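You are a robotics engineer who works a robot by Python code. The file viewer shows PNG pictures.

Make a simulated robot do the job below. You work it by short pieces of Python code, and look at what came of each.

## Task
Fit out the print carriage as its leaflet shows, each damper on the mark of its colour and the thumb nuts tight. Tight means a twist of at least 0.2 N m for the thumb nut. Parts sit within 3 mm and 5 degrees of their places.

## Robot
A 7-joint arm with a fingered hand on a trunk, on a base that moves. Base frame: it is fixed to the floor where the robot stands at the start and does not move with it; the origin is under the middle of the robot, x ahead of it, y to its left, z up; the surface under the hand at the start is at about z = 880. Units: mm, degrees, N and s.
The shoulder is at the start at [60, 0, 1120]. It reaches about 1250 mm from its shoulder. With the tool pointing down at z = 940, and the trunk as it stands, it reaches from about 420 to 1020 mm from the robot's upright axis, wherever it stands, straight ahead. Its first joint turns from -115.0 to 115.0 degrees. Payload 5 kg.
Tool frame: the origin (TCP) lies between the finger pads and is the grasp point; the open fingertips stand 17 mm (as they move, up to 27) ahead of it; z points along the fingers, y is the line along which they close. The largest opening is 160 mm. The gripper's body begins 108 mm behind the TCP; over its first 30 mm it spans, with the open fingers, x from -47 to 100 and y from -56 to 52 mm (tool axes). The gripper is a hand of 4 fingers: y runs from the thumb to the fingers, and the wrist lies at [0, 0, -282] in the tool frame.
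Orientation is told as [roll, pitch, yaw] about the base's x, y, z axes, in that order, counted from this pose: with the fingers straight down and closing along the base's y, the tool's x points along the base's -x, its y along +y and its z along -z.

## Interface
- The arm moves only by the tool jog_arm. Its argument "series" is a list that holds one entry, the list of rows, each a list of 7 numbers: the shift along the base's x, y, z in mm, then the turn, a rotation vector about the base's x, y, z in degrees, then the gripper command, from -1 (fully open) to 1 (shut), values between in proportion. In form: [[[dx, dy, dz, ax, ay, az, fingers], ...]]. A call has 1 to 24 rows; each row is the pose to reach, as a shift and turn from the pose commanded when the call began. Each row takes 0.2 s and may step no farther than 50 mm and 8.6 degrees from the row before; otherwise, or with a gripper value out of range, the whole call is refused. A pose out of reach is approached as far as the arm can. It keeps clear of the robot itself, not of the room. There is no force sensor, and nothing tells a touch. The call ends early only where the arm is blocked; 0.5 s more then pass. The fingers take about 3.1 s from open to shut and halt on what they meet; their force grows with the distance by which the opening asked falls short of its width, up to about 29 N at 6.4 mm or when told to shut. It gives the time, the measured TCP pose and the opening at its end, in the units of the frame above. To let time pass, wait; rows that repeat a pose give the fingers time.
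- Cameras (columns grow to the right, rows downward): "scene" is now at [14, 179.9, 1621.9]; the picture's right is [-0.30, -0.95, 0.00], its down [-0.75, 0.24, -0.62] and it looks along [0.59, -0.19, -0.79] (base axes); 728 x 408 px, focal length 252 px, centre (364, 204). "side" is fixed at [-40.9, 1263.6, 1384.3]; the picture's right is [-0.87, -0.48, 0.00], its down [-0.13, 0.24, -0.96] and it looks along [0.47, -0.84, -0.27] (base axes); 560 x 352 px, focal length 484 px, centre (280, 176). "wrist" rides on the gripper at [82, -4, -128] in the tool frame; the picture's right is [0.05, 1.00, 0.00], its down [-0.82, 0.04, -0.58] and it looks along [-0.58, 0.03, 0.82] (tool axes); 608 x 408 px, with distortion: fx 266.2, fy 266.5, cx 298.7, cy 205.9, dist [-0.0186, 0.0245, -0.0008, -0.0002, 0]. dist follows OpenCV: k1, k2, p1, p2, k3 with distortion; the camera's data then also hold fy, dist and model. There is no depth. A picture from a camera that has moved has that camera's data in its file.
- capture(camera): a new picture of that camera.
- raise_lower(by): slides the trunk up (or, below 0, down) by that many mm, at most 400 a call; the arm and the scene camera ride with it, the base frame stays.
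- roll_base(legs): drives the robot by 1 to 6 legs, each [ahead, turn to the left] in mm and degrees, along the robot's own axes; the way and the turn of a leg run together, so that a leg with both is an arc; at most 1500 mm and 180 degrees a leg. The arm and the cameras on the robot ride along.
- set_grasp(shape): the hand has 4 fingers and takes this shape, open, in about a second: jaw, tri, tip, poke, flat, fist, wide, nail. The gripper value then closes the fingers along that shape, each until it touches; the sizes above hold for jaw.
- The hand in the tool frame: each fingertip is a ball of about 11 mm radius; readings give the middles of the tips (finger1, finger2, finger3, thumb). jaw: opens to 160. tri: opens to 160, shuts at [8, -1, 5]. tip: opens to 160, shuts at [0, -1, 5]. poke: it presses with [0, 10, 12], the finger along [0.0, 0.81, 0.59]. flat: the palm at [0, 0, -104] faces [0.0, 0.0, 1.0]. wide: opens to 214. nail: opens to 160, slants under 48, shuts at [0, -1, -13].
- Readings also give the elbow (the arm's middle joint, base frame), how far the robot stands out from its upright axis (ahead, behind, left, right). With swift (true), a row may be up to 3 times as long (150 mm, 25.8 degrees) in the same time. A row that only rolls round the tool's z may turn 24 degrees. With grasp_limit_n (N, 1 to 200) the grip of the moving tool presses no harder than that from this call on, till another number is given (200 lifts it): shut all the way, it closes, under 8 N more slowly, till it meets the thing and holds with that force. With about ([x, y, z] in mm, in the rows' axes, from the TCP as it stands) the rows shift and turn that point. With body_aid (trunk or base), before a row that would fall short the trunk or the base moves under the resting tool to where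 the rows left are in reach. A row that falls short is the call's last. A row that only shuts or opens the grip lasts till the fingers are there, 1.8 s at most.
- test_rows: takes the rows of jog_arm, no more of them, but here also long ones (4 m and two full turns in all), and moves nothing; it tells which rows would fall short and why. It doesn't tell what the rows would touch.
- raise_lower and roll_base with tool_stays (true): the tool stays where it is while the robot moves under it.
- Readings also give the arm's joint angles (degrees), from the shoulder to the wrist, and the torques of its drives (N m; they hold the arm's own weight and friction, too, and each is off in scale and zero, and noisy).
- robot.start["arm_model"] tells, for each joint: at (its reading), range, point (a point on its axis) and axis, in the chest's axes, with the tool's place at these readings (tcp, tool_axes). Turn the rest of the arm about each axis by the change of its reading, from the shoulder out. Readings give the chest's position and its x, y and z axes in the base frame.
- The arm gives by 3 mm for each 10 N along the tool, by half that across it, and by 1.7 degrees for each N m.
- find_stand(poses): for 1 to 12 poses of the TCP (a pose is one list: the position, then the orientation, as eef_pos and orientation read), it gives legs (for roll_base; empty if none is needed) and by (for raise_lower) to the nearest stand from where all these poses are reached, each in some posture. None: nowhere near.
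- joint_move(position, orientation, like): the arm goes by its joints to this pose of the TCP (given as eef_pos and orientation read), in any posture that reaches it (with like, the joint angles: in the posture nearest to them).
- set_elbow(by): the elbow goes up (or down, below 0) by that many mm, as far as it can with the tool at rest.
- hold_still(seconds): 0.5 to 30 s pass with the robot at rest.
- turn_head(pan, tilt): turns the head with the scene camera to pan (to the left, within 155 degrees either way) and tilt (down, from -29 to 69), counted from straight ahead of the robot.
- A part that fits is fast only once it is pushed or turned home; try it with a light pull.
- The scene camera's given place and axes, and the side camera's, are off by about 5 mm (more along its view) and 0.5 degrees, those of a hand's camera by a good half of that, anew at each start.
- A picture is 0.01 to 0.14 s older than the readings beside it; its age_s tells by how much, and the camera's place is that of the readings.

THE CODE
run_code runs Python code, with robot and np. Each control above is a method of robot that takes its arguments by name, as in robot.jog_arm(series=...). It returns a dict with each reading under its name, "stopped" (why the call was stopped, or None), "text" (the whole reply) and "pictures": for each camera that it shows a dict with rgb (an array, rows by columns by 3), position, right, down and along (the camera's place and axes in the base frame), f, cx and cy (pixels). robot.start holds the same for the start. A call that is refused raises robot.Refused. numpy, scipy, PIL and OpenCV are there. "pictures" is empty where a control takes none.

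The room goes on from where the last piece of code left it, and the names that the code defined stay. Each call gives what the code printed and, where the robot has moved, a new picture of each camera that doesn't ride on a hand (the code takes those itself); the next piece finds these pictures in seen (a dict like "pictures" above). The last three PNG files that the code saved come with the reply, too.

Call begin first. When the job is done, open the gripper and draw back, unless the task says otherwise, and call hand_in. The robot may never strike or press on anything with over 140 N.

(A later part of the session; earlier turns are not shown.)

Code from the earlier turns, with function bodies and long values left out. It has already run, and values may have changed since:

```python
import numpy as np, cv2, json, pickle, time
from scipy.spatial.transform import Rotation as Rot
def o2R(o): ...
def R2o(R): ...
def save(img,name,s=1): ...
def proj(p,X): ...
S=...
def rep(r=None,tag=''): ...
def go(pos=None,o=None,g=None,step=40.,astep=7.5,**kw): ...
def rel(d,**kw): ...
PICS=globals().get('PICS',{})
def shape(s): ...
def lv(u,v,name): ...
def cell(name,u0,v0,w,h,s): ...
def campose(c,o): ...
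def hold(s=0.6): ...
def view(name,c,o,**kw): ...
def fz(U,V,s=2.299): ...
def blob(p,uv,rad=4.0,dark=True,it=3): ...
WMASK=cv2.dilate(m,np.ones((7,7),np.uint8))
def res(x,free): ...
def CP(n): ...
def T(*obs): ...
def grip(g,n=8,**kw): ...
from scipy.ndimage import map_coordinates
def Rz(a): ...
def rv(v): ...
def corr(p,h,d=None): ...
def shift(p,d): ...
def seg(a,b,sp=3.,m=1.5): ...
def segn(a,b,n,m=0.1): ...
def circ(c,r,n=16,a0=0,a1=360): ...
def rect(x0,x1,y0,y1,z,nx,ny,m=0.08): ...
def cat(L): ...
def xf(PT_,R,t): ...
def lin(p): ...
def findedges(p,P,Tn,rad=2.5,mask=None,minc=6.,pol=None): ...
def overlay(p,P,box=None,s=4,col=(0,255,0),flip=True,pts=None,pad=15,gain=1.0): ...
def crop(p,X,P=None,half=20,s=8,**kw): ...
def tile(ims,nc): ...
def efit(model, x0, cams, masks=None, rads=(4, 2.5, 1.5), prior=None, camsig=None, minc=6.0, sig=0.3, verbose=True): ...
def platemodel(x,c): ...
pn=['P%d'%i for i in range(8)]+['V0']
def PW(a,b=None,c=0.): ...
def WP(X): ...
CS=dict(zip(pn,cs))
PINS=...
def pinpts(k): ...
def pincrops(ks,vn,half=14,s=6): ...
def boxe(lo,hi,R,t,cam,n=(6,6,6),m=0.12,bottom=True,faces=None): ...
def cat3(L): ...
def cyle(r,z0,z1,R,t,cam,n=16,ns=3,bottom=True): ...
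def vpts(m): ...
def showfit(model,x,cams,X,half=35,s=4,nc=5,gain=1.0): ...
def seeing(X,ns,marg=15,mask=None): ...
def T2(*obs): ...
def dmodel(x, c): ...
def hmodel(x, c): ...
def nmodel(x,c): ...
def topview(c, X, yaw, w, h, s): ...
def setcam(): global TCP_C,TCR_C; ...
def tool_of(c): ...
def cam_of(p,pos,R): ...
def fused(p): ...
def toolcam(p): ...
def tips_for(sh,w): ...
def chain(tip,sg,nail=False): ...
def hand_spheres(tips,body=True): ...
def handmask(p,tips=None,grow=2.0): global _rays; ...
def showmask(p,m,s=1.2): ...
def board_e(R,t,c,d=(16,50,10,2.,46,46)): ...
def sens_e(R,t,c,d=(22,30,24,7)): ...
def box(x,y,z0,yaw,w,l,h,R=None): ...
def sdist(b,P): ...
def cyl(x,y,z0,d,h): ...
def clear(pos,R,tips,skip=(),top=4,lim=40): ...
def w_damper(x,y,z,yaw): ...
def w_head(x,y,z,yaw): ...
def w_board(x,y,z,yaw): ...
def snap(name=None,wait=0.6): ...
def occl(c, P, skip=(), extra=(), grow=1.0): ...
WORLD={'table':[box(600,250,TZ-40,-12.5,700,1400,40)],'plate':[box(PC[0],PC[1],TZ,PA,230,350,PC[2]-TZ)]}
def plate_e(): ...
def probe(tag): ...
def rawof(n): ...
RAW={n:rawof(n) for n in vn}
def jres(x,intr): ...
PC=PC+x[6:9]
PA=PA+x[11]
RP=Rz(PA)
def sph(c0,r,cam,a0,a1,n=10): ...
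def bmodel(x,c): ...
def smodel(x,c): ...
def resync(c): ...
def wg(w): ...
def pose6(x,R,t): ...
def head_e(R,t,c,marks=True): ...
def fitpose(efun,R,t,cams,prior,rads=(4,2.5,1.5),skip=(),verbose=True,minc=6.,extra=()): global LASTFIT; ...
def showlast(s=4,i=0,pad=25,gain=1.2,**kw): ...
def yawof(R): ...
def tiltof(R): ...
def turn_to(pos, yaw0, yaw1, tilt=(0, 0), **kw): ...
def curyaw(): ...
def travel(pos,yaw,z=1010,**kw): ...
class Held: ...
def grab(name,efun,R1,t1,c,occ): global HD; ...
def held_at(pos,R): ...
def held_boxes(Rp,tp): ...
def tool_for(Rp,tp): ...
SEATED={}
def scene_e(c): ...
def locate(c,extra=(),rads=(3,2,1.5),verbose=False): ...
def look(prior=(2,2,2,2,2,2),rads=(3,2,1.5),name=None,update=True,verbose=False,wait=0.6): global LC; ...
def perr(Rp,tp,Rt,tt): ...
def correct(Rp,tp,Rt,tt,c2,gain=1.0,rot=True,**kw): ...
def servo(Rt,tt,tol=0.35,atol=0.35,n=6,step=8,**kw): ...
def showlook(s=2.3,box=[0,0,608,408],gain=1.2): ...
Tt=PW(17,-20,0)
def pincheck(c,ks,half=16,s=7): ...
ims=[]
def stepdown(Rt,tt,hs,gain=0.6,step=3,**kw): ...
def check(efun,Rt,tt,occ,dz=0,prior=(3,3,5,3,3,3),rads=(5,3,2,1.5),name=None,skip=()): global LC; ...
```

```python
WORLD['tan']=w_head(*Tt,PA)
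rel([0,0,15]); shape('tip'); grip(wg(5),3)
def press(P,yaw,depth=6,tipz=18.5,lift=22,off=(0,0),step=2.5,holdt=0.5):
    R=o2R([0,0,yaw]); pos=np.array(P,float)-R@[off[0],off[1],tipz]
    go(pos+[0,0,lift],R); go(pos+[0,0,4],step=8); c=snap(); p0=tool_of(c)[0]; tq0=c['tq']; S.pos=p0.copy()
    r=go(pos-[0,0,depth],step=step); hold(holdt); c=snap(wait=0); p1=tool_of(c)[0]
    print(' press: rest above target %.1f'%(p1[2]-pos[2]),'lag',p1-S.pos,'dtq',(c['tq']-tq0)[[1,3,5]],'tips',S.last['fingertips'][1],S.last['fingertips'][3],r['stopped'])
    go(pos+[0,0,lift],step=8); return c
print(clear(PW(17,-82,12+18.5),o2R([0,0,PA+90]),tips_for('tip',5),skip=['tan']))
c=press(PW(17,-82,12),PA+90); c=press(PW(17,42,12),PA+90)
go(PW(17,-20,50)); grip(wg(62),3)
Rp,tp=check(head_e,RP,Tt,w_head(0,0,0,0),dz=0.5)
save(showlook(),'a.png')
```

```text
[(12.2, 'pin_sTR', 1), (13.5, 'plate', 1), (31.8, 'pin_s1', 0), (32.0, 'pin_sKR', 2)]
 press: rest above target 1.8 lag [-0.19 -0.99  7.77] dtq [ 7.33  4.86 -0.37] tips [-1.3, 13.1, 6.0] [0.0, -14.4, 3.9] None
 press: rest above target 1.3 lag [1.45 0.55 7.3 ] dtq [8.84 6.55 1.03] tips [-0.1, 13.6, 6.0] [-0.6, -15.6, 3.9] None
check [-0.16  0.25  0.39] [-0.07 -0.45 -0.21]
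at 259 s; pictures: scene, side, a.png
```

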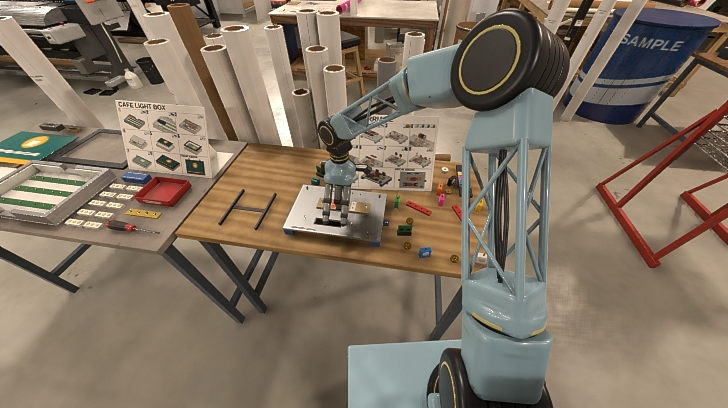

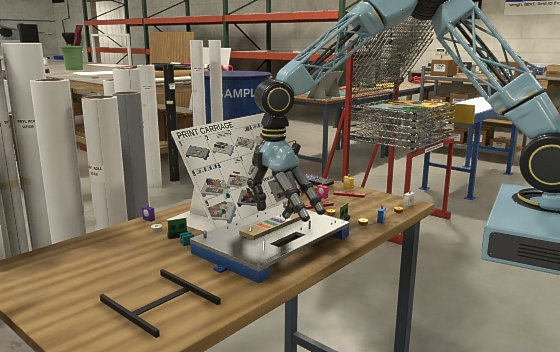

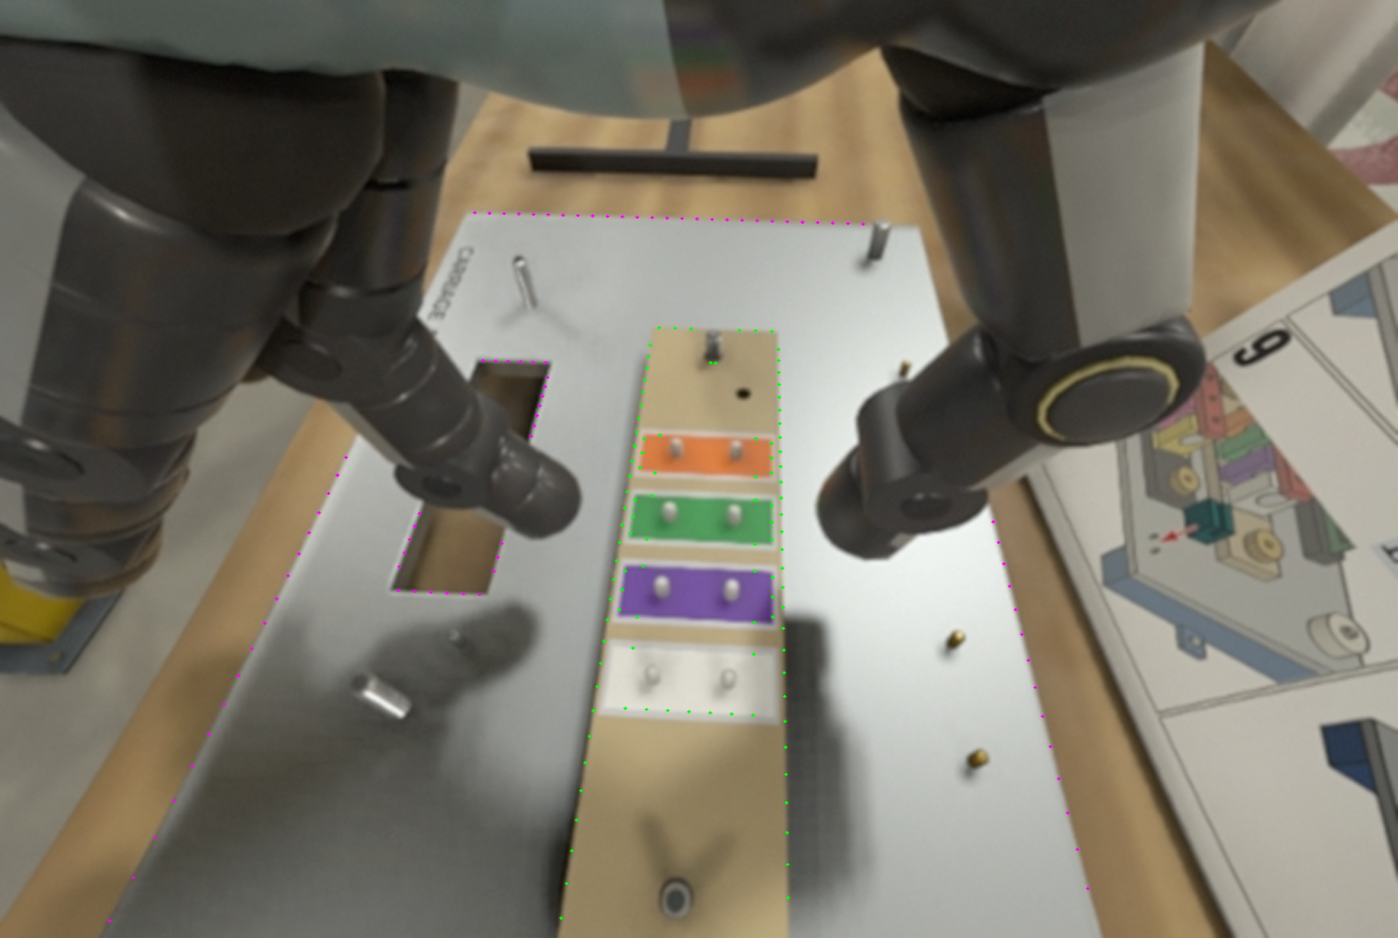

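```python
SEATED['tan']=(lambda R,t,c: boxe([-25,-100,0],[25,100,12.3],R,t,c,(8,30,2),m=0.05),Rp*0+Rz(PA-0.2),Tt+RP@[-0.2,0.1,0])
SEATED.pop('tan')
rel([0,0,40]); shape('jaw'); grip(wg(64),3)
b=WORLD['blk'][0]; g=b['t']+b['R']@[0,-26,0]
print(clear(PW(-65,-6,18.5),o2R([0,0,PA+90]),tips_for('jaw',58)))
travel([g[0],g[1],955],b['yaw']+90-360,z=1030); rep()
c=snap(); resync(c)
Rt,tt=fitpose(head_e,b['R'],b['t'],[c],[6,6,2,.01,.01,6],skip=['blk']); print(tt,yawof(Rt))
g=tt+Rt@[0,-26,0]; o=[0,0,yawof(Rt)+90]
print(clear(np.r_[g[:2],tt[2]+14.2],o2R(o),S.last['fingertips'],skip=['blk']))
go([g[0],g[1],930],o,step=10); c=snap(); resync(c)
Rt,tt=fitpose(head_e,Rt,tt,[c],[6,6,2,.01,.01,6],skip=['blk']); print(tt,yawof(Rt))
save(showlast(2.3,box=[0,0,608,408],gain=1.5),'a.png')
```

```text
[(1.5, 'plate', 0), (3.6, 'tan', 3), (34.6, 'pin_sKR', 0), (36.2, 'pin_lK', 3)]
 t 273.7 pos [710.9, -280.9, 954.8] ori [-0.1, 0.0, 167.3] w 64.2 stop None q [8.4, 51.3, -20.9, 67.8, 18.2, 64.1, 72.4]
fit n [174] med [0.26]
  d [-0.88 -0.68 -1.46  0.    0.    0.06] sd [0.07 0.04 0.14 0.01 0.01 0.04]
[ 686.38 -274.07  885.84] 77.58642055852047
[(2.4, 'table', 1), (11.1, 'black', 3), (23.4, 'w1', 3)]
fit n [174] med [0.24]
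  d [ 0.42  0.28  0.95  0.    0.   -0.03] sd [0.07 0.04 0.1  0.01 0.01 0.04]
[ 686.8  -273.78  886.79] 77.56020541046004
at 276 s; pictures: scene, side, a.png
```

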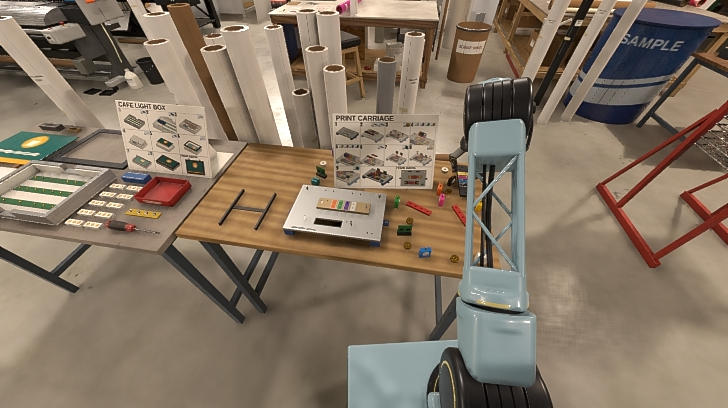

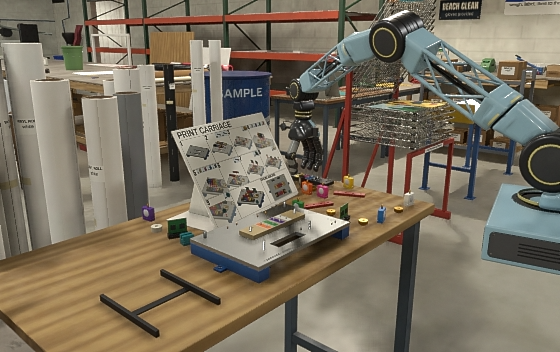

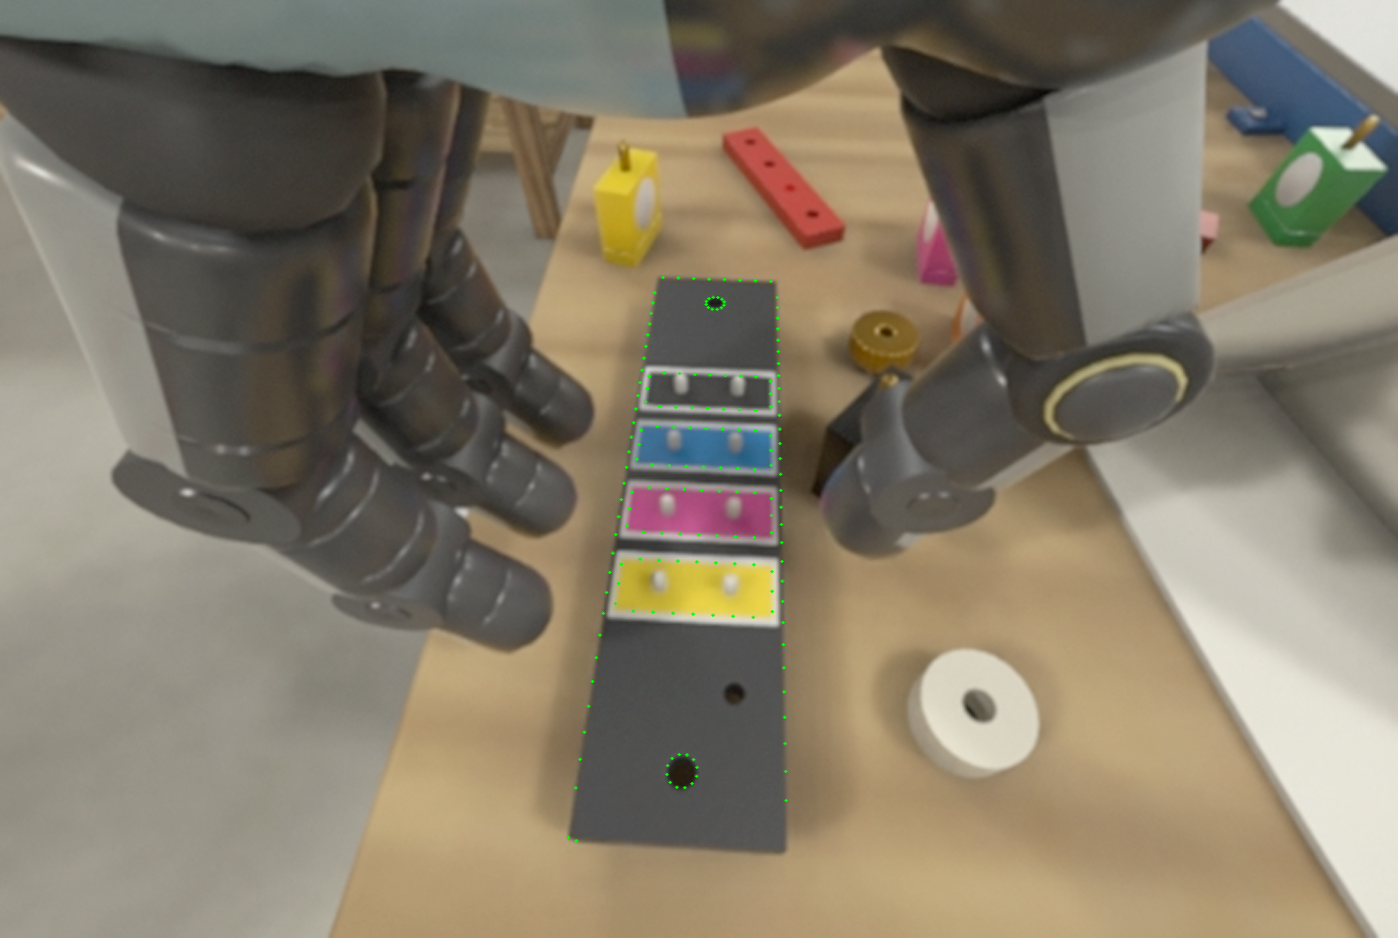

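```python
h9=r'''
LINEDGE=True
def findedges(p,P,Tn,rad=2.5,mask=None,minc=6.,pol=None):
    uv=proj(p,P); t=proj(p,P+0.3*Tn)-uv; tl=np.linalg.norm(t,axis=1); t/=np.maximum(tl,1e-9)[:,None]; n=np.c_[-t[:,1],t[:,0]]
    Hh,Ww=p['rgb'].shape[:2]
    ok=(uv[:,0]>4)&(uv[:,0]<Ww-5)&(uv[:,1]>4)&(uv[:,1]<Hh-5)&(tl>0.05*266/np.linalg.norm(P-p['position'],axis=1))
    if mask is not None:
        ii=np.clip(uv.round().astype(int),0,[Ww-1,Hh-1]); ok&=mask[ii[:,1],ii[:,0]]==0
    s=np.arange(-rad-1.75,rad+1.76,0.25); img=lin(p)
    prof=0
    for k in (-1,0,1):
        xy=uv[:,None,:]+s[None,:,None]*n[:,None,:]+k*t[:,None,:]
        prof=prof+np.stack([map_coordinates(img[...,c],[xy[...,1],xy[...,0]],order=3,mode='nearest',prefilter=False) for c in range(3)],-1)/3
    g=np.linalg.norm(prof[:,4:]-prof[:,:-4],axis=2); ss=s[2:-2]
    def peaks(g):
        pk=np.zeros_like(g,bool); pk[:,1:-1]=(g[:,1:-1]>=g[:,2:])&(g[:,1:-1]>g[:,:-2]); return pk
    sc=np.where(peaks(g)&(abs(ss)<=rad+0.5),g*np.exp(-0.5*(ss/(rad*0.7))**2),0); j=np.clip(sc.argmax(1),1,len(ss)-2); i=np.arange(len(P))
    b0=g[i,j]; ok&=(sc[i,j]>0)&(b0>minc)
    if LINEDGE:
        pl=(np.clip(prof,0,None)/255)**LG; g=np.linalg.norm(pl[:,4:]-pl[:,:-4],axis=2)
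        sc=np.where(peaks(g)&(abs(ss[None]-ss[j][:,None])<=1.01),g,0); j=np.clip(sc.argmax(1),1,len(ss)-2); ok&=sc[i,j]>0
    a,b,c=g[i,j-1],g[i,j],g[i,j+1]; off=ss[j]+0.25*np.clip(0.5*(a-c)/np.minimum(a-2*b+c,-1e-12),-1,1)
    return uv+off[:,None]*n,n,ok,b0
LG=2.2
'''
open('h9.py','w').write(h9); exec(h9)
for LINEDGE,LG in ((False,1),(True,1.6),(True,2.2)):
    print(LINEDGE,LG); R_,t_=fitpose(head_e,Rt,tt,[c],[6,6,2,2,2,6],skip=['blk'])
    Rq,tq=fitpose(head_e,RP,Tt,[LC],[6,6,2,2,2,6],skip=['tan'])
    xp,cs,sd,E=efit(platemodel,[*PC,PA,230,350,17,-20,-65,20,31,101],[CS[n] for n in pn[:8]],[WMASK]*8,rads=(2,1.5)); print(xp)
```

```text
False 1
fit n [174] med [0.25]
  d [-0.   -0.   -0.   -0.01  0.01  0.  ] sd [0.08 0.06 0.12 0.29 0.1  0.04]
fit n [141] med [0.17]
  d [-0.11  0.34  0.39 -0.14 -0.28 -0.21] sd [0.06 0.11 0.18 0.13 0.33 0.04]
fit n [164, 111, 100, 143, 96, 165, 140, 143] med [0.18, 0.15, 0.13, 0.11, 0.17, 0.11, 0.12, 0.12]
[520.78 271.68 919.3  -12.22 229.56 349.49  16.92 -19.83 -65.06  20.27  30.91 101.1 ]
True 1.6
fit n [171] med [0.17]
  d [ 0.35 -0.04  0.63 -0.04 -0.01 -0.  ] sd [0.09 0.06 0.14 0.25 0.09 0.03]
fit n [141] med [0.17]
  d [-0.05  0.53  0.07  0.1  -0.28 -0.26] sd [0.06 0.11 0.18 0.13 0.32 0.04]
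fit n [164, 110, 100, 143, 96, 165, 140, 143] med [0.18, 0.16, 0.14, 0.09, 0.17, 0.1, 0.1, 0.13]
[520.78 271.68 919.26 -12.21 229.3  349.22  16.97 -19.82 -64.99  20.31  31.38 101.54]
True 2.2
fit n [168] med [0.1]
  d [ 0.57 -0.06  0.98 -0.06 -0.06 -0.01] sd [0.09 0.05 0.13 0.25 0.09 0.03]
fit n [141] med [0.19]
  d [ 0.03  0.68 -0.22  0.27 -0.28 -0.3 ] sd [0.06 0.11 0.19 0.13 0.33 0.04]
fit n [164, 110, 100, 143, 95, 165, 140, 144] med [0.18, 0.2, 0.17, 0.1, 0.16, 0.1, 0.11, 0.15]
[520.78 271.69 919.23 -12.2  229.08 348.99  17.   -19.82 -64.96  20.34  31.69 101.85]
at 276 s; pictures: none, as the robot has not moved
```

```python
pn2=['P%d'%i for i in range(11)]
xp,cs,sd,E=efit(platemodel,[*PC,PA,230,350,17,-20,-65,20,32,102],[CS[n] for n in pn2],[RAW[n]['mask'] for n in pn2],rads=(2,1.5),camsig=(.4,.03),prior=[9,9,9,9,.02,.02,9,9,9,9,9,9]); print(xp)
PC=xp[:3].copy(); PA=xp[3]; RP=Rz(PA)
for n,c_ in zip(pn2,cs): CS[n]=c_
def plate_e():
    return xf(cat(rect(-115,115,-175,175,0,30,44,0.02)+rect(17-16,17+16,-20-51,-20+51,0,6,18)+rect(-65-16,-65+16,20-51,20+51,0,6,18)),RP,PC)
PE=plate_e(); TZ=880.55
WORLD['plate']=[box(PC[0],PC[1],TZ,PA,230,350,PC[2]-TZ)]
for k,(a,b,r,h) in PINS.items(): WORLD['pin_'+k]=[cyl(*PW(a,b,0),2*r,h)]
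WORLD['tan']=w_head(*PW(17,-20,0),PA)
Rt,tt=fitpose(head_e,Rt,tt,[c],[6,6,2,.01,.01,6],skip=['blk']); print(tt)
g=tt+Rt@[0,-26,0]; o=[0,0,yawof(Rt)+90]
go([g[0],g[1],tt[2]+14.0],o,step=6); c=snap(); rep()
R1,t1=fitpose(head_e,Rt,tt,[c],[6,6,2,.01,.01,6],skip=['blk']); pos,R=tool_of(c); print('part in tool',R.T@(t1-pos))
r=grip(wg(41),4,grasp_limit_n=29); rep()
r=rel([0,0,14],step=5); c=snap(); rep(); print(r['fingertips'])
R1,t1=fitpose(head_e,R1,t1+[0,0,14],[c],[6,6,6,5,5,6],rads=(6,4,2.5,1.5),skip=['blk']); pos,R=tool_of(c); print('part in tool',R.T@(t1-pos),tiltof(R1),yawof(R1))
save(showlast(2.3,box=[0,0,608,408]),'a.png')
```

```text
fit n [164, 110, 100, 143, 96, 165, 140, 144, 108, 94, 95] med [0.15, 0.2, 0.17, 0.1, 0.16, 0.1, 0.1, 0.13, 0.13, 0.13, 0.13]
[520.73 271.59 918.4  -12.2  229.99 350.    17.07 -19.68 -65.18  20.59  31.85 102.33]
fit n [168] med [0.11]
  d [ 0.52 -0.05  0.9  -0.   -0.   -0.01] sd [0.07 0.03 0.1  0.01 0.01 0.03]
[ 687.32 -273.83  887.69]
 t 277.9 pos [714.3, -279.4, 900.8] ori [-0.1, -0.4, 167.5] w 64.2 stop None q [8.5, 54.6, -20.3, 68.2, 18.9, 60.8, 72.3]
fit n [166] med [0.16]
  d [-0.36 -0.16 -0.35  0.   -0.    0.02] sd [0.07 0.03 0.08 0.01 0.01 0.03]
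part in tool [-27.05   0.92  14.3 ]
 t 279.8 pos [713.4, -279.2, 901.5] ori [0.0, -0.4, 167.5] w 46.7 stop None q [8.5, 54.6, -20.3, 68.2, 18.9, 60.8, 72.3]
 t 281.5 pos [714.0, -279.2, 916.8] ori [-0.2, -0.4, 167.4] w 46.2 stop None q [8.5, 53.7, -20.5, 68.0, 18.7, 61.8, 72.3]
[[29.5, 33.0, 6.1], [0.9, 32.9, 6.2], [-29.8, 33.3, 6.4], [0.1, -34.0, 2.8]]
fit n [153] med [0.18]
  d [ 0.82  0.17  0.68  0.37 -0.8  -0.06] sd [0.09 0.05 0.1  0.21 0.08 0.03]
part in tool [-27.05   0.49  14.43] [ 0.37 -0.8 ] 77.51364417444528
at 281 s; pictures: scene, side, a.png
```

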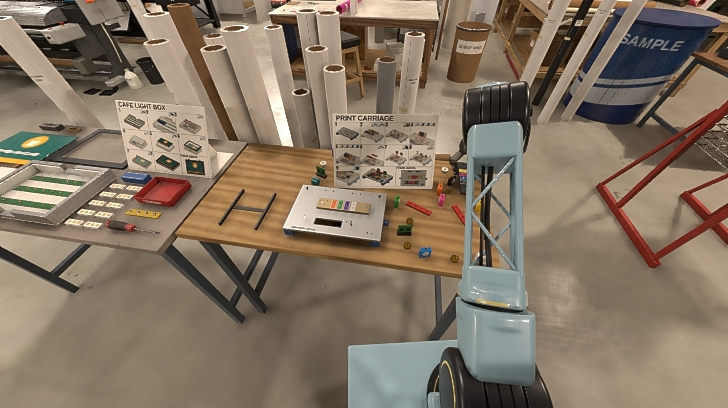

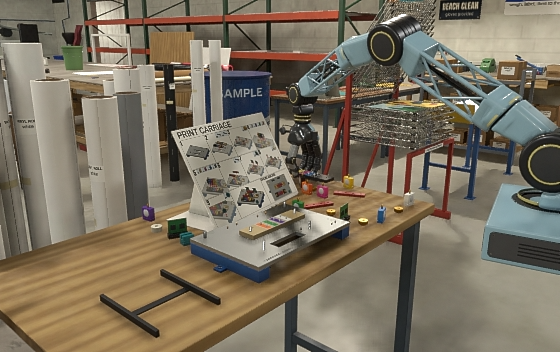

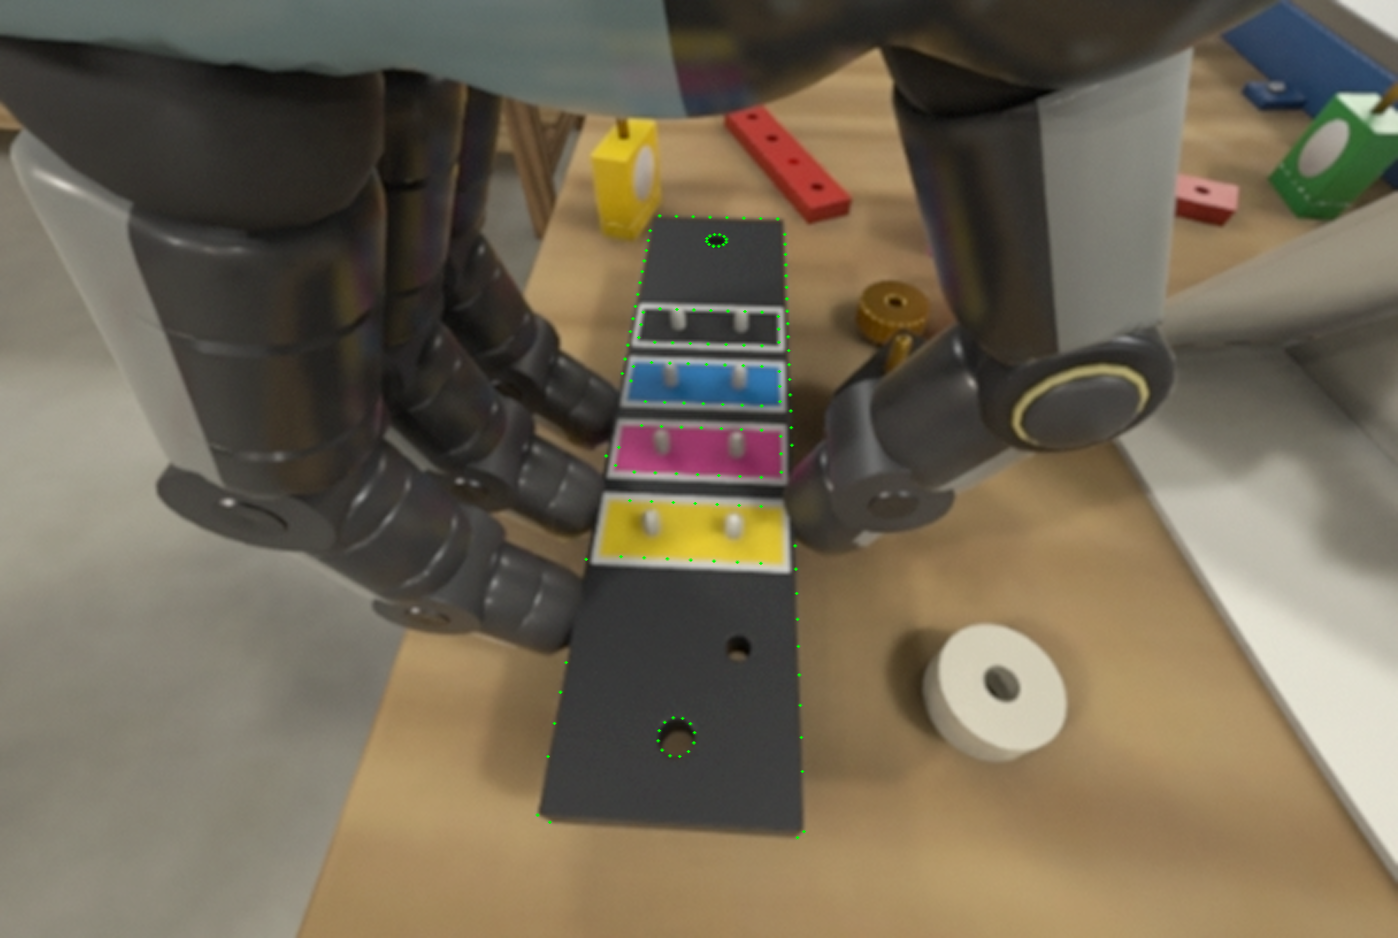

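```python
grab('blk',head_e,R1,t1,c,w_head(0,0,0,0))
def pin_e(a,b,r,h,c,round_=False,R=None,t=None,z0=0.):
    R=RP if R is None else R; t=PC if t is None else t
    cl=R.T@(c['position']-t)-[a,b,z0]; az=np.degrees(np.arctan2(cl[1],cl[0])); L=[]
    hz=h-r if round_ else h-0.5
    ok=hz*np.hypot(cl[0],cl[1])/np.linalg.norm(cl)**2*266>2.0
    for s in (-90,90):
        x,y=a+r*np.cos(np.radians(az+s)),b+r*np.sin(np.radians(az+s)); L.append(segn([x,y,z0],[x,y,z0+hz],4,0.2)+(np.full(4,ok),))
    if round_:
        u=cl-[0,0,hz]; u/=np.linalg.norm(u); e1=np.array([0,0,1.])-u*u[2]; e1/=np.linalg.norm(e1); e2=np.cross(u,e1); an=np.radians(np.linspace(-75,75,5))[:,None]
        L.append((np.array([a,b,z0+hz])+r*(np.cos(an)*e1+np.sin(an)*e2),-np.sin(an)*e1+np.cos(an)*e2,np.ones(5,bool)))
    else: L.append(circ([a,b,z0+hz],r,5,az+100,az+260)+(np.ones(5,bool),))
    P,Tn,V=cat3(L); return P@R.T+t,Tn@R.T,V
for k,(a,b,r_,h_) in PINS.items():
    rd=r_==2
    x,_,sd,E=efit(lambda x,c_: pin_e(*x,c_,rd),[a,b,r_,h_],[CS[n] for n in pn2],[RAW[n]['mask'] for n in pn2],rads=(1.5,1.2),prior=[2,2,.5,2],verbose=False); print(k,x,sd)
```

```text
sTL [17.13 65.44  3.15 23.09] [0.05 0.11 0.06 0.31]
sTR [  16.9  -105.      2.95   23.69] [0.04 0.05 0.03 0.14]
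sKL [-65.18 105.66   2.83  23.91] [0.05 0.07 0.05 0.17]
sKR [-65.48 -64.89   2.82  23.69] [0.06 0.04 0.04 0.18]
lT [28.94 46.    2.12  5.79] [0.07 0.11 0.06 0.26]
lK [-52.87 -45.1    2.11   3.47] [0.1  0.1  0.11 0.32]
postL [ 90.3  148.7    4.11  17.78] [0.08 0.12 0.06 0.31]
postR [  90.26 -148.31    4.1    17.96] [0.07 0.08 0.04 0.2 ]
b1 [93.51 71.64  2.01  7.12] [0.15 0.13 0.09 0.4 ]
b2 [93.55 39.59  2.12  7.06] [0.08 0.05 0.05 0.28]
b3 [ 93.38 -38.85   2.09   7.02] [0.05 0.03 0.03 0.19]
b4 [ 93.37 -71.     2.12   7.04] [0.05 0.03 0.03 0.17]
s1 [ -90.46 -127.11    2.34    5.97] [0.12 0.17 0.12 0.44]
s2 [ -90.55 -143.27    2.18    6.79] [0.09 0.12 0.05 0.31]
at 281 s; pictures: none, as the robot has not moved
```

```python
PINS.update({'lT':(29,46,2,6),'lK':(-53,-46,2,6),'postL':(90,148,4,18),'postR':(90,-148,4,18)})
def fullmodel(x,c_):
    R=Rz(x[3]); t=x[:3]
    L=[xf(cat(rect(x[4],x[5],x[6],x[7],0,20,30,0.03)+rect(17-x[8],17+x[8],-20-x[9]+x[10],-20+x[9]+x[10],0,5,14)+rect(-65-x[8],-65+x[8],20-x[9]+x[10],20+x[9]+x[10],0,5,14)),R,t)]
    L+=[pin_e(a,b,r_,h_,c_,r_==2,R,t) for k,(a,b,r_,h_) in PINS.items() if k[0]!='l']
    return cat3(L)
xp,cs,sd,E=efit(fullmodel,[*PC,PA,-115,115,-175,175,16,51,0],[CS[n] for n in pn2],[RAW[n]['mask'] for n in pn2],rads=(2,1.5),camsig=(.4,.03)); print(xp,sd)
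PC=xp[:3].copy(); PA=xp[3]; RP=Rz(PA); XP=xp.copy()
for n,c_ in zip(pn2,cs): CS[n]=c_
x=XP; PE=xf(cat(rect(x[4],x[5],x[6],x[7],0,30,44,0.02)+rect(17-x[8],17+x[8],-20-x[9]+x[10],-20+x[9]+x[10],0,6,18)+rect(-65-x[8],-65+x[8],20-x[9]+x[10],20+x[9]+x[10],0,6,18)),RP,PC)
WORLD['plate']=[box(PC[0],PC[1],TZ,PA,230,350,PC[2]-TZ)]
for k,(a,b,r,h) in PINS.items(): WORLD['pin_'+k]=[cyl(*PW(a,b,0),2*r,h)]
WORLD['tan']=w_head(*PW(17,-20,0),PA)
for k,(a,b,r_,h_) in PINS.items():
    rd=r_==2
    x,_,sd,E=efit(lambda x,c_: pin_e(*x,c_,rd),[a,b,r_,h_],[CS[n] for n in pn2],[RAW[n]['mask'] for n in pn2],rads=(1.5,1.2),prior=[2,2,.5,2],verbose=False); print(k,x)
h10=r'''
USEPINS=['postL','postR','b1','b2','b3','b4','s1','s2']
def scene_e(c):
    L=[(PE[0],PE[1],~occl(c,PE[0],skip=('plate','table')))]
    for k in USEPINS:
        a,b,r_,h_=PINS[k]; m=pin_e(a,b,r_,h_,c,r_==2); L.append((m[0],m[1],m[2]&~occl(c,m[0],skip=('plate','table','pin_'+k))))
    for k,(ef,R,t) in SEATED.items():
        m=ef(R,t,c); L.append((m[0],m[1],m[2]&~occl(c,m[0],skip=('plate','table',k))))
    return cat3(L)
'''
open('h10.py','w').write(h10); exec(h10)
rel([0,0,90],step=15)
Tk=PW(-65,20,0); pos,R=tool_for(RP,Tk+[0,0,50]); print(pos,R2o(R))
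turn_to([540,-200,1006],curyaw(),-130,step=30,astep=6)
r=travel(pos,R2o(R)[2],z=1006,step=30,astep=6); rep()
Rp,tp,c2=servo(RP,Tk+[0,0,29],tol=0.6,n=3,verbose=True)
save(showlook(),'a.png')
```

```text
fit n [297, 186, 206, 248, 181, 289, 238, 258, 165, 160, 169] med [0.19, 0.19, 0.19, 0.15, 0.17, 0.13, 0.12, 0.18, 0.19, 0.15, 0.17]
[ 520.79  271.89  919.16  -12.23 -114.62  114.62 -174.79  174.35   15.87   50.95    0.09] [0.13 0.13 0.13 0.01 0.04 0.03 0.05 0.07 0.01 0.03 0.03]
sTL [16.95 64.94  3.04 23.28]
sTR [  16.86 -104.92    2.95   23.72]
sKL [-65.04 105.01   2.86  23.84]
sKR [-65.22 -65.01   2.82  23.76]
lT [28.8  45.46  2.1   5.95]
lK [-53.09 -45.97   2.21   7.58]
postL [ 90.01 148.09   4.09  17.79]
postR [  89.99 -148.04    4.09   18.01]
b1 [93.06 71.06  2.09  7.4 ]
b2 [93.02 39.03  2.11  7.22]
b3 [ 93.04 -39.01   2.09   7.05]
b4 [ 93.04 -71.03   2.12   7.07]
s1 [ -90.13 -127.09    2.13    6.76]
s2 [ -90.1  -143.07    2.16    7.01]
[456.31 278.38 983.08] [ 0.48 -1.05 77.77]
 t 295.0 pos [455.8, 279.9, 984.5] ori [0.1, -0.4, 77.5] w 46.1 stop None q [4.7, 29.7, 41.0, 110.3, -25.0, 49.0, -118.2]
fit n [87] med [0.1]
fit n [146] med [0.12]
  d [ 0.12 -0.1  -0.41 -0.67  0.08 -0.02] sd [0.05 0.09 0.1  0.08 0.23 0.03]
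 servo err [ 0.47  0.71 21.27] [-1.26 -0.4  -0.33] inhand [-26.98   0.35  14.84]
fit n [82] med [0.09]
fit n [143] med [0.13]
  d [ 0.03 -0.01 -0.01  0.01  0.02 -0.01] sd [0.05 0.12 0.13 0.08 0.21 0.03]
 servo err [ 0.32 -1.38 -0.08] [-0.13 -0.12  0.15] inhand [-26.97   0.32  14.85]
fit n [79] med [0.09]
fit n [145] med [0.1]
  d [ 0.05 -0.03  0.31  0.45 -0.08 -0.1 ] sd [0.05 0.13 0.14 0.08 0.21 0.03]
 servo err [ 0.37 -0.31  0.48] [ 0.35 -0.08  0.06] inhand [-26.97   0.27  14.53]
at 298 s; pictures: scene, side, a.png
```

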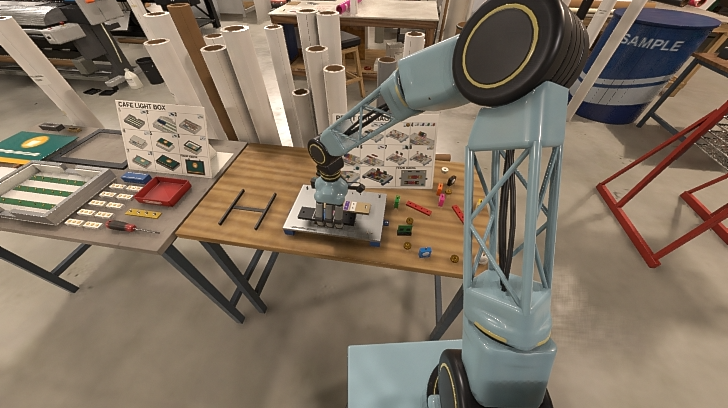

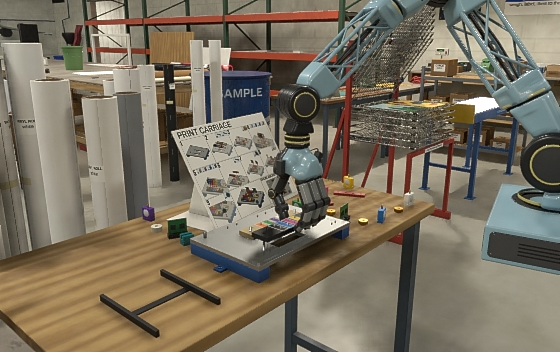

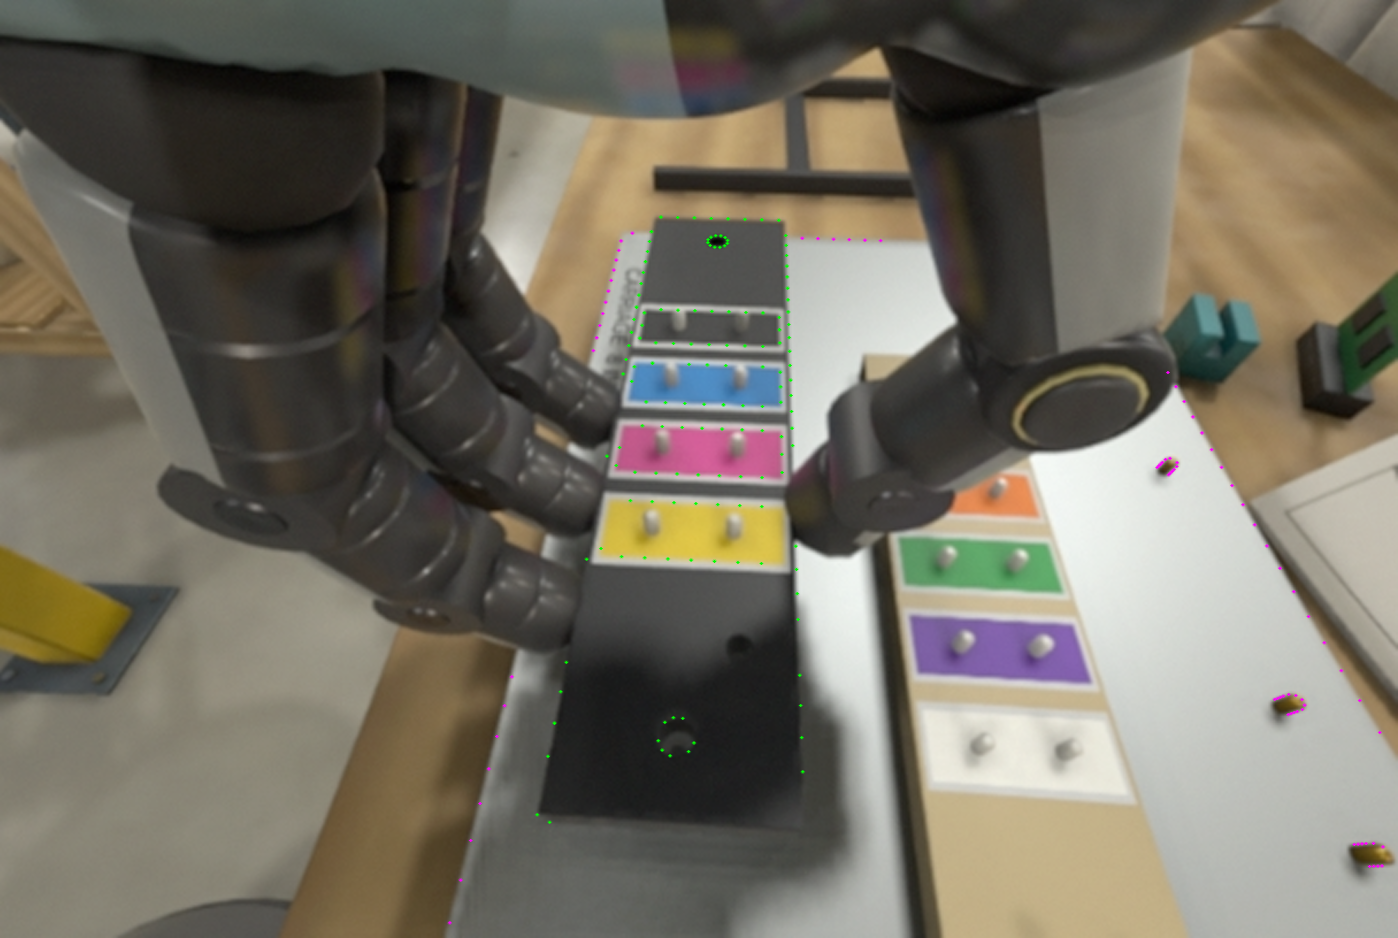

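```python
Rp,tp,c2=stepdown(RP,Tk,[26.5,25,22,19,13,8,5.5])
save(showlook(),'a.png')
```

```text
h 26.5 err [ 0.25  0.99 26.42] [ 0.42 -0.16  0.04] slip 0.14 0.10 tool-cmd [0.89 0.1  1.13] tq [-31.27 -12.52  -0.17]
 h 25 err [-0.52  1.08 24.72] [ 0.41 -0.06  0.06] slip 0.08 0.02 tool-cmd [0.45 0.85 0.93] tq [-31.2  -12.49  -0.26]
 h 22 err [-0.06  0.38 21.28] [ 0.42 -0.1   0.06] slip 0.16 0.04 tool-cmd [0.59 0.87 0.07] tq [-31.85 -12.53  -0.29]
 h 19 err [-0.59 -0.46 19.08] [ 0.37 -0.12  0.07] slip 0.06 0.08 tool-cmd [-0.09  0.44  0.1 ] tq [-31.03 -12.83  -0.17]
 h 13 err [ 0.4  -0.52 12.8 ] [ 0.49 -0.05  0.05] slip 0.27 0.18 tool-cmd [ 0.43 -0.21  0.1 ] tq [-31.97 -12.46  -0.31]
 h 8 err [-0.54 -0.49  8.24] [ 0.44 -0.08  0.03] slip 0.14 0.07 tool-cmd [-0.27 -0.25  0.24] tq [-31.46 -12.41  -0.26]
 h 5.5 err [ 0.5  -0.03  6.1 ] [ 0.42 -0.01  0.01] slip 0.02 0.05 tool-cmd [ 0.47 -0.23  0.84] tq [-32.06 -12.39  -0.3 ]
at 307 s; pictures: scene, side, a.png
```

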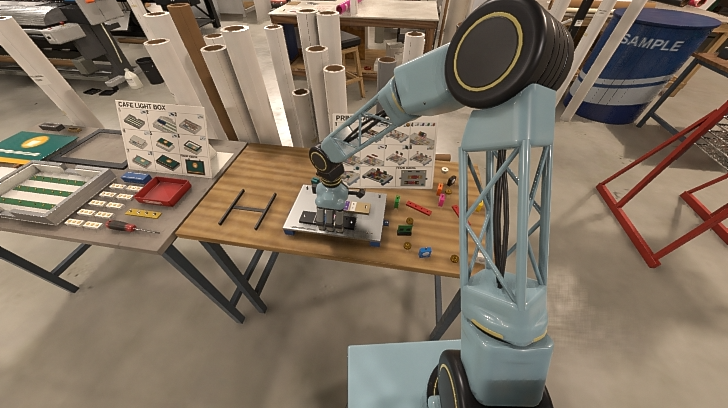

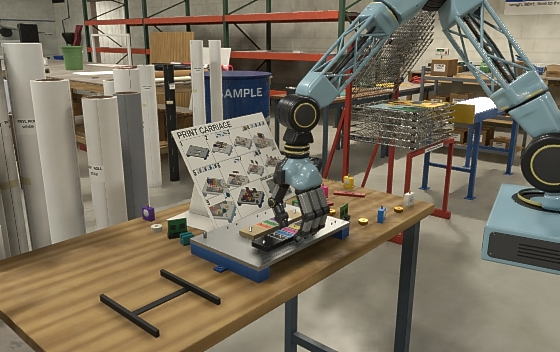

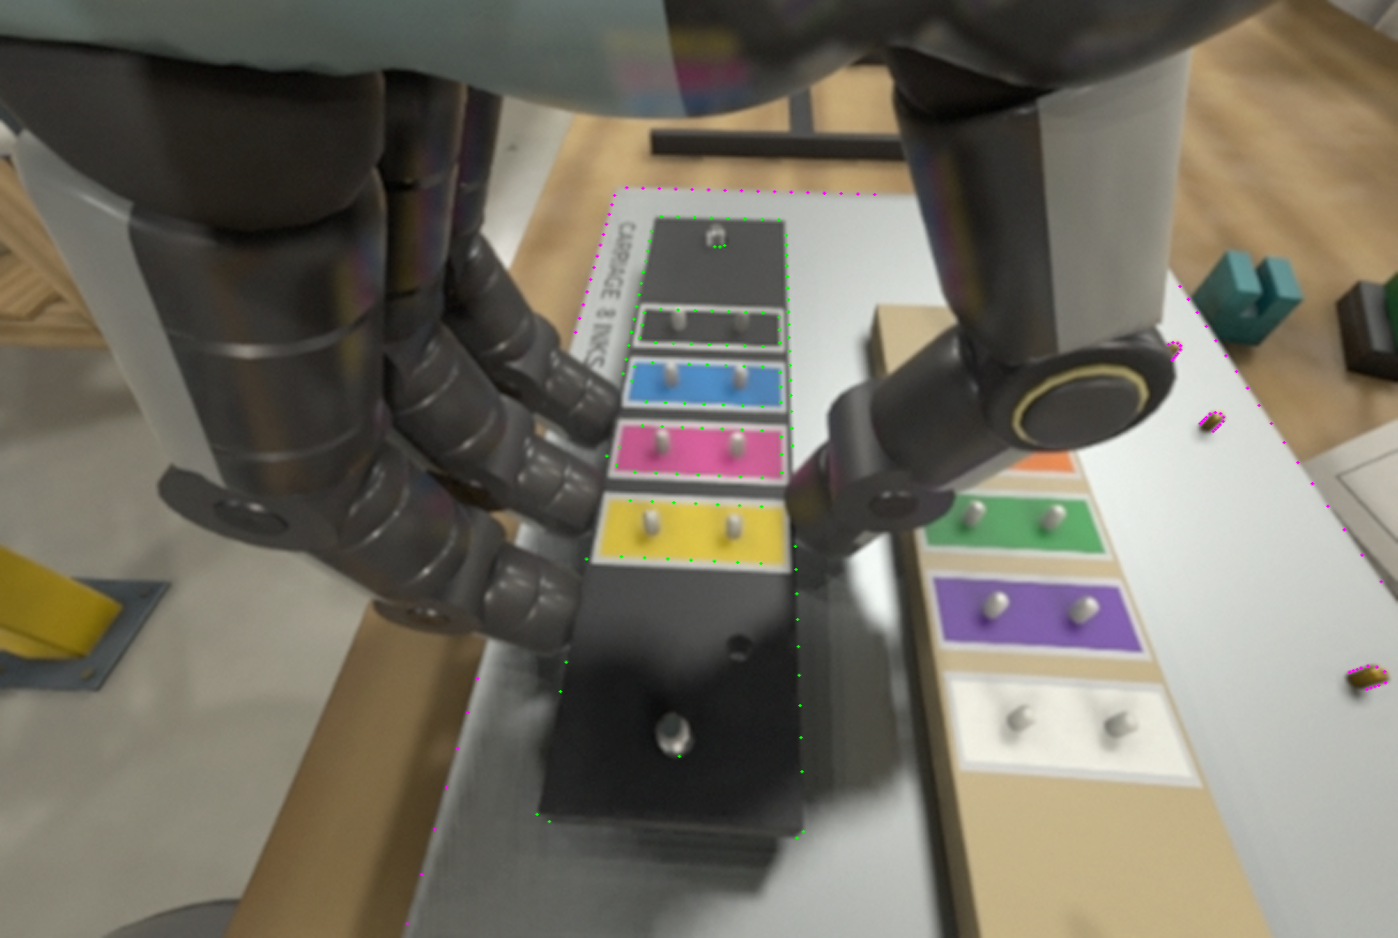

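```python
Rp,tp,c2=stepdown(RP,Tk,[4.6])
r=grip(wg(57),3); rel([0,0,30],step=8); WORLD['blk']=w_head(*Tk,PA)
Rp,tp=check(head_e,RP,Tk,[],dz=1,skip=['blk','pin_sKL','pin_sKR'])
rel([0,0,15]); shape('tip'); grip(wg(5),3)
c=press(PW(-65,-42,12),PA+90,tipz=19.5); c=press(PW(-65,82,12),PA+90,tipz=19.5)
go(PW(-35,0,70)); grip(-0.6,3)
Rp,tp=check(head_e,RP,Tk,[],dz=0.3,skip=['blk','pin_sKL','pin_sKR'],name='S1')
save(showlook(),'a.png')
Rp,tp=check(head_e,RP,PW(17,-20,0),[],dz=0.3,skip=['tan','pin_sTL','pin_sTR'])
```

```text
h 4.6 err [0.44 0.04 5.55] [0.27 0.09 0.01] slip 0.04 0.04 tool-cmd [ 0.76 -0.18  1.83] tq [-30.63 -11.98  -0.32]
check [ 0.27 -0.79  3.82] [-1.68 -0.44 -0.08]
 press: rest above target -0.2 lag [0.81 0.85 5.8 ] dtq [ 7.69  6.99 -0.23] tips [-0.1, 12.9, 6.1] [0.6, -14.2, 4.4] None
 press: rest above target 0.0 lag [1.57 1.3  6.02] dtq [ 8.92  6.46 -0.17] tips [-0.1, 12.9, 6.1] [-0.5, -14.8, 3.8] None
check [ 0.26 -0.    0.36] [ 0.12 -0.17 -0.  ]
check [-0.63  0.13  1.15] [-0.22 -0.24 -0.16]
at 334 s; pictures: scene, side, a.png
```

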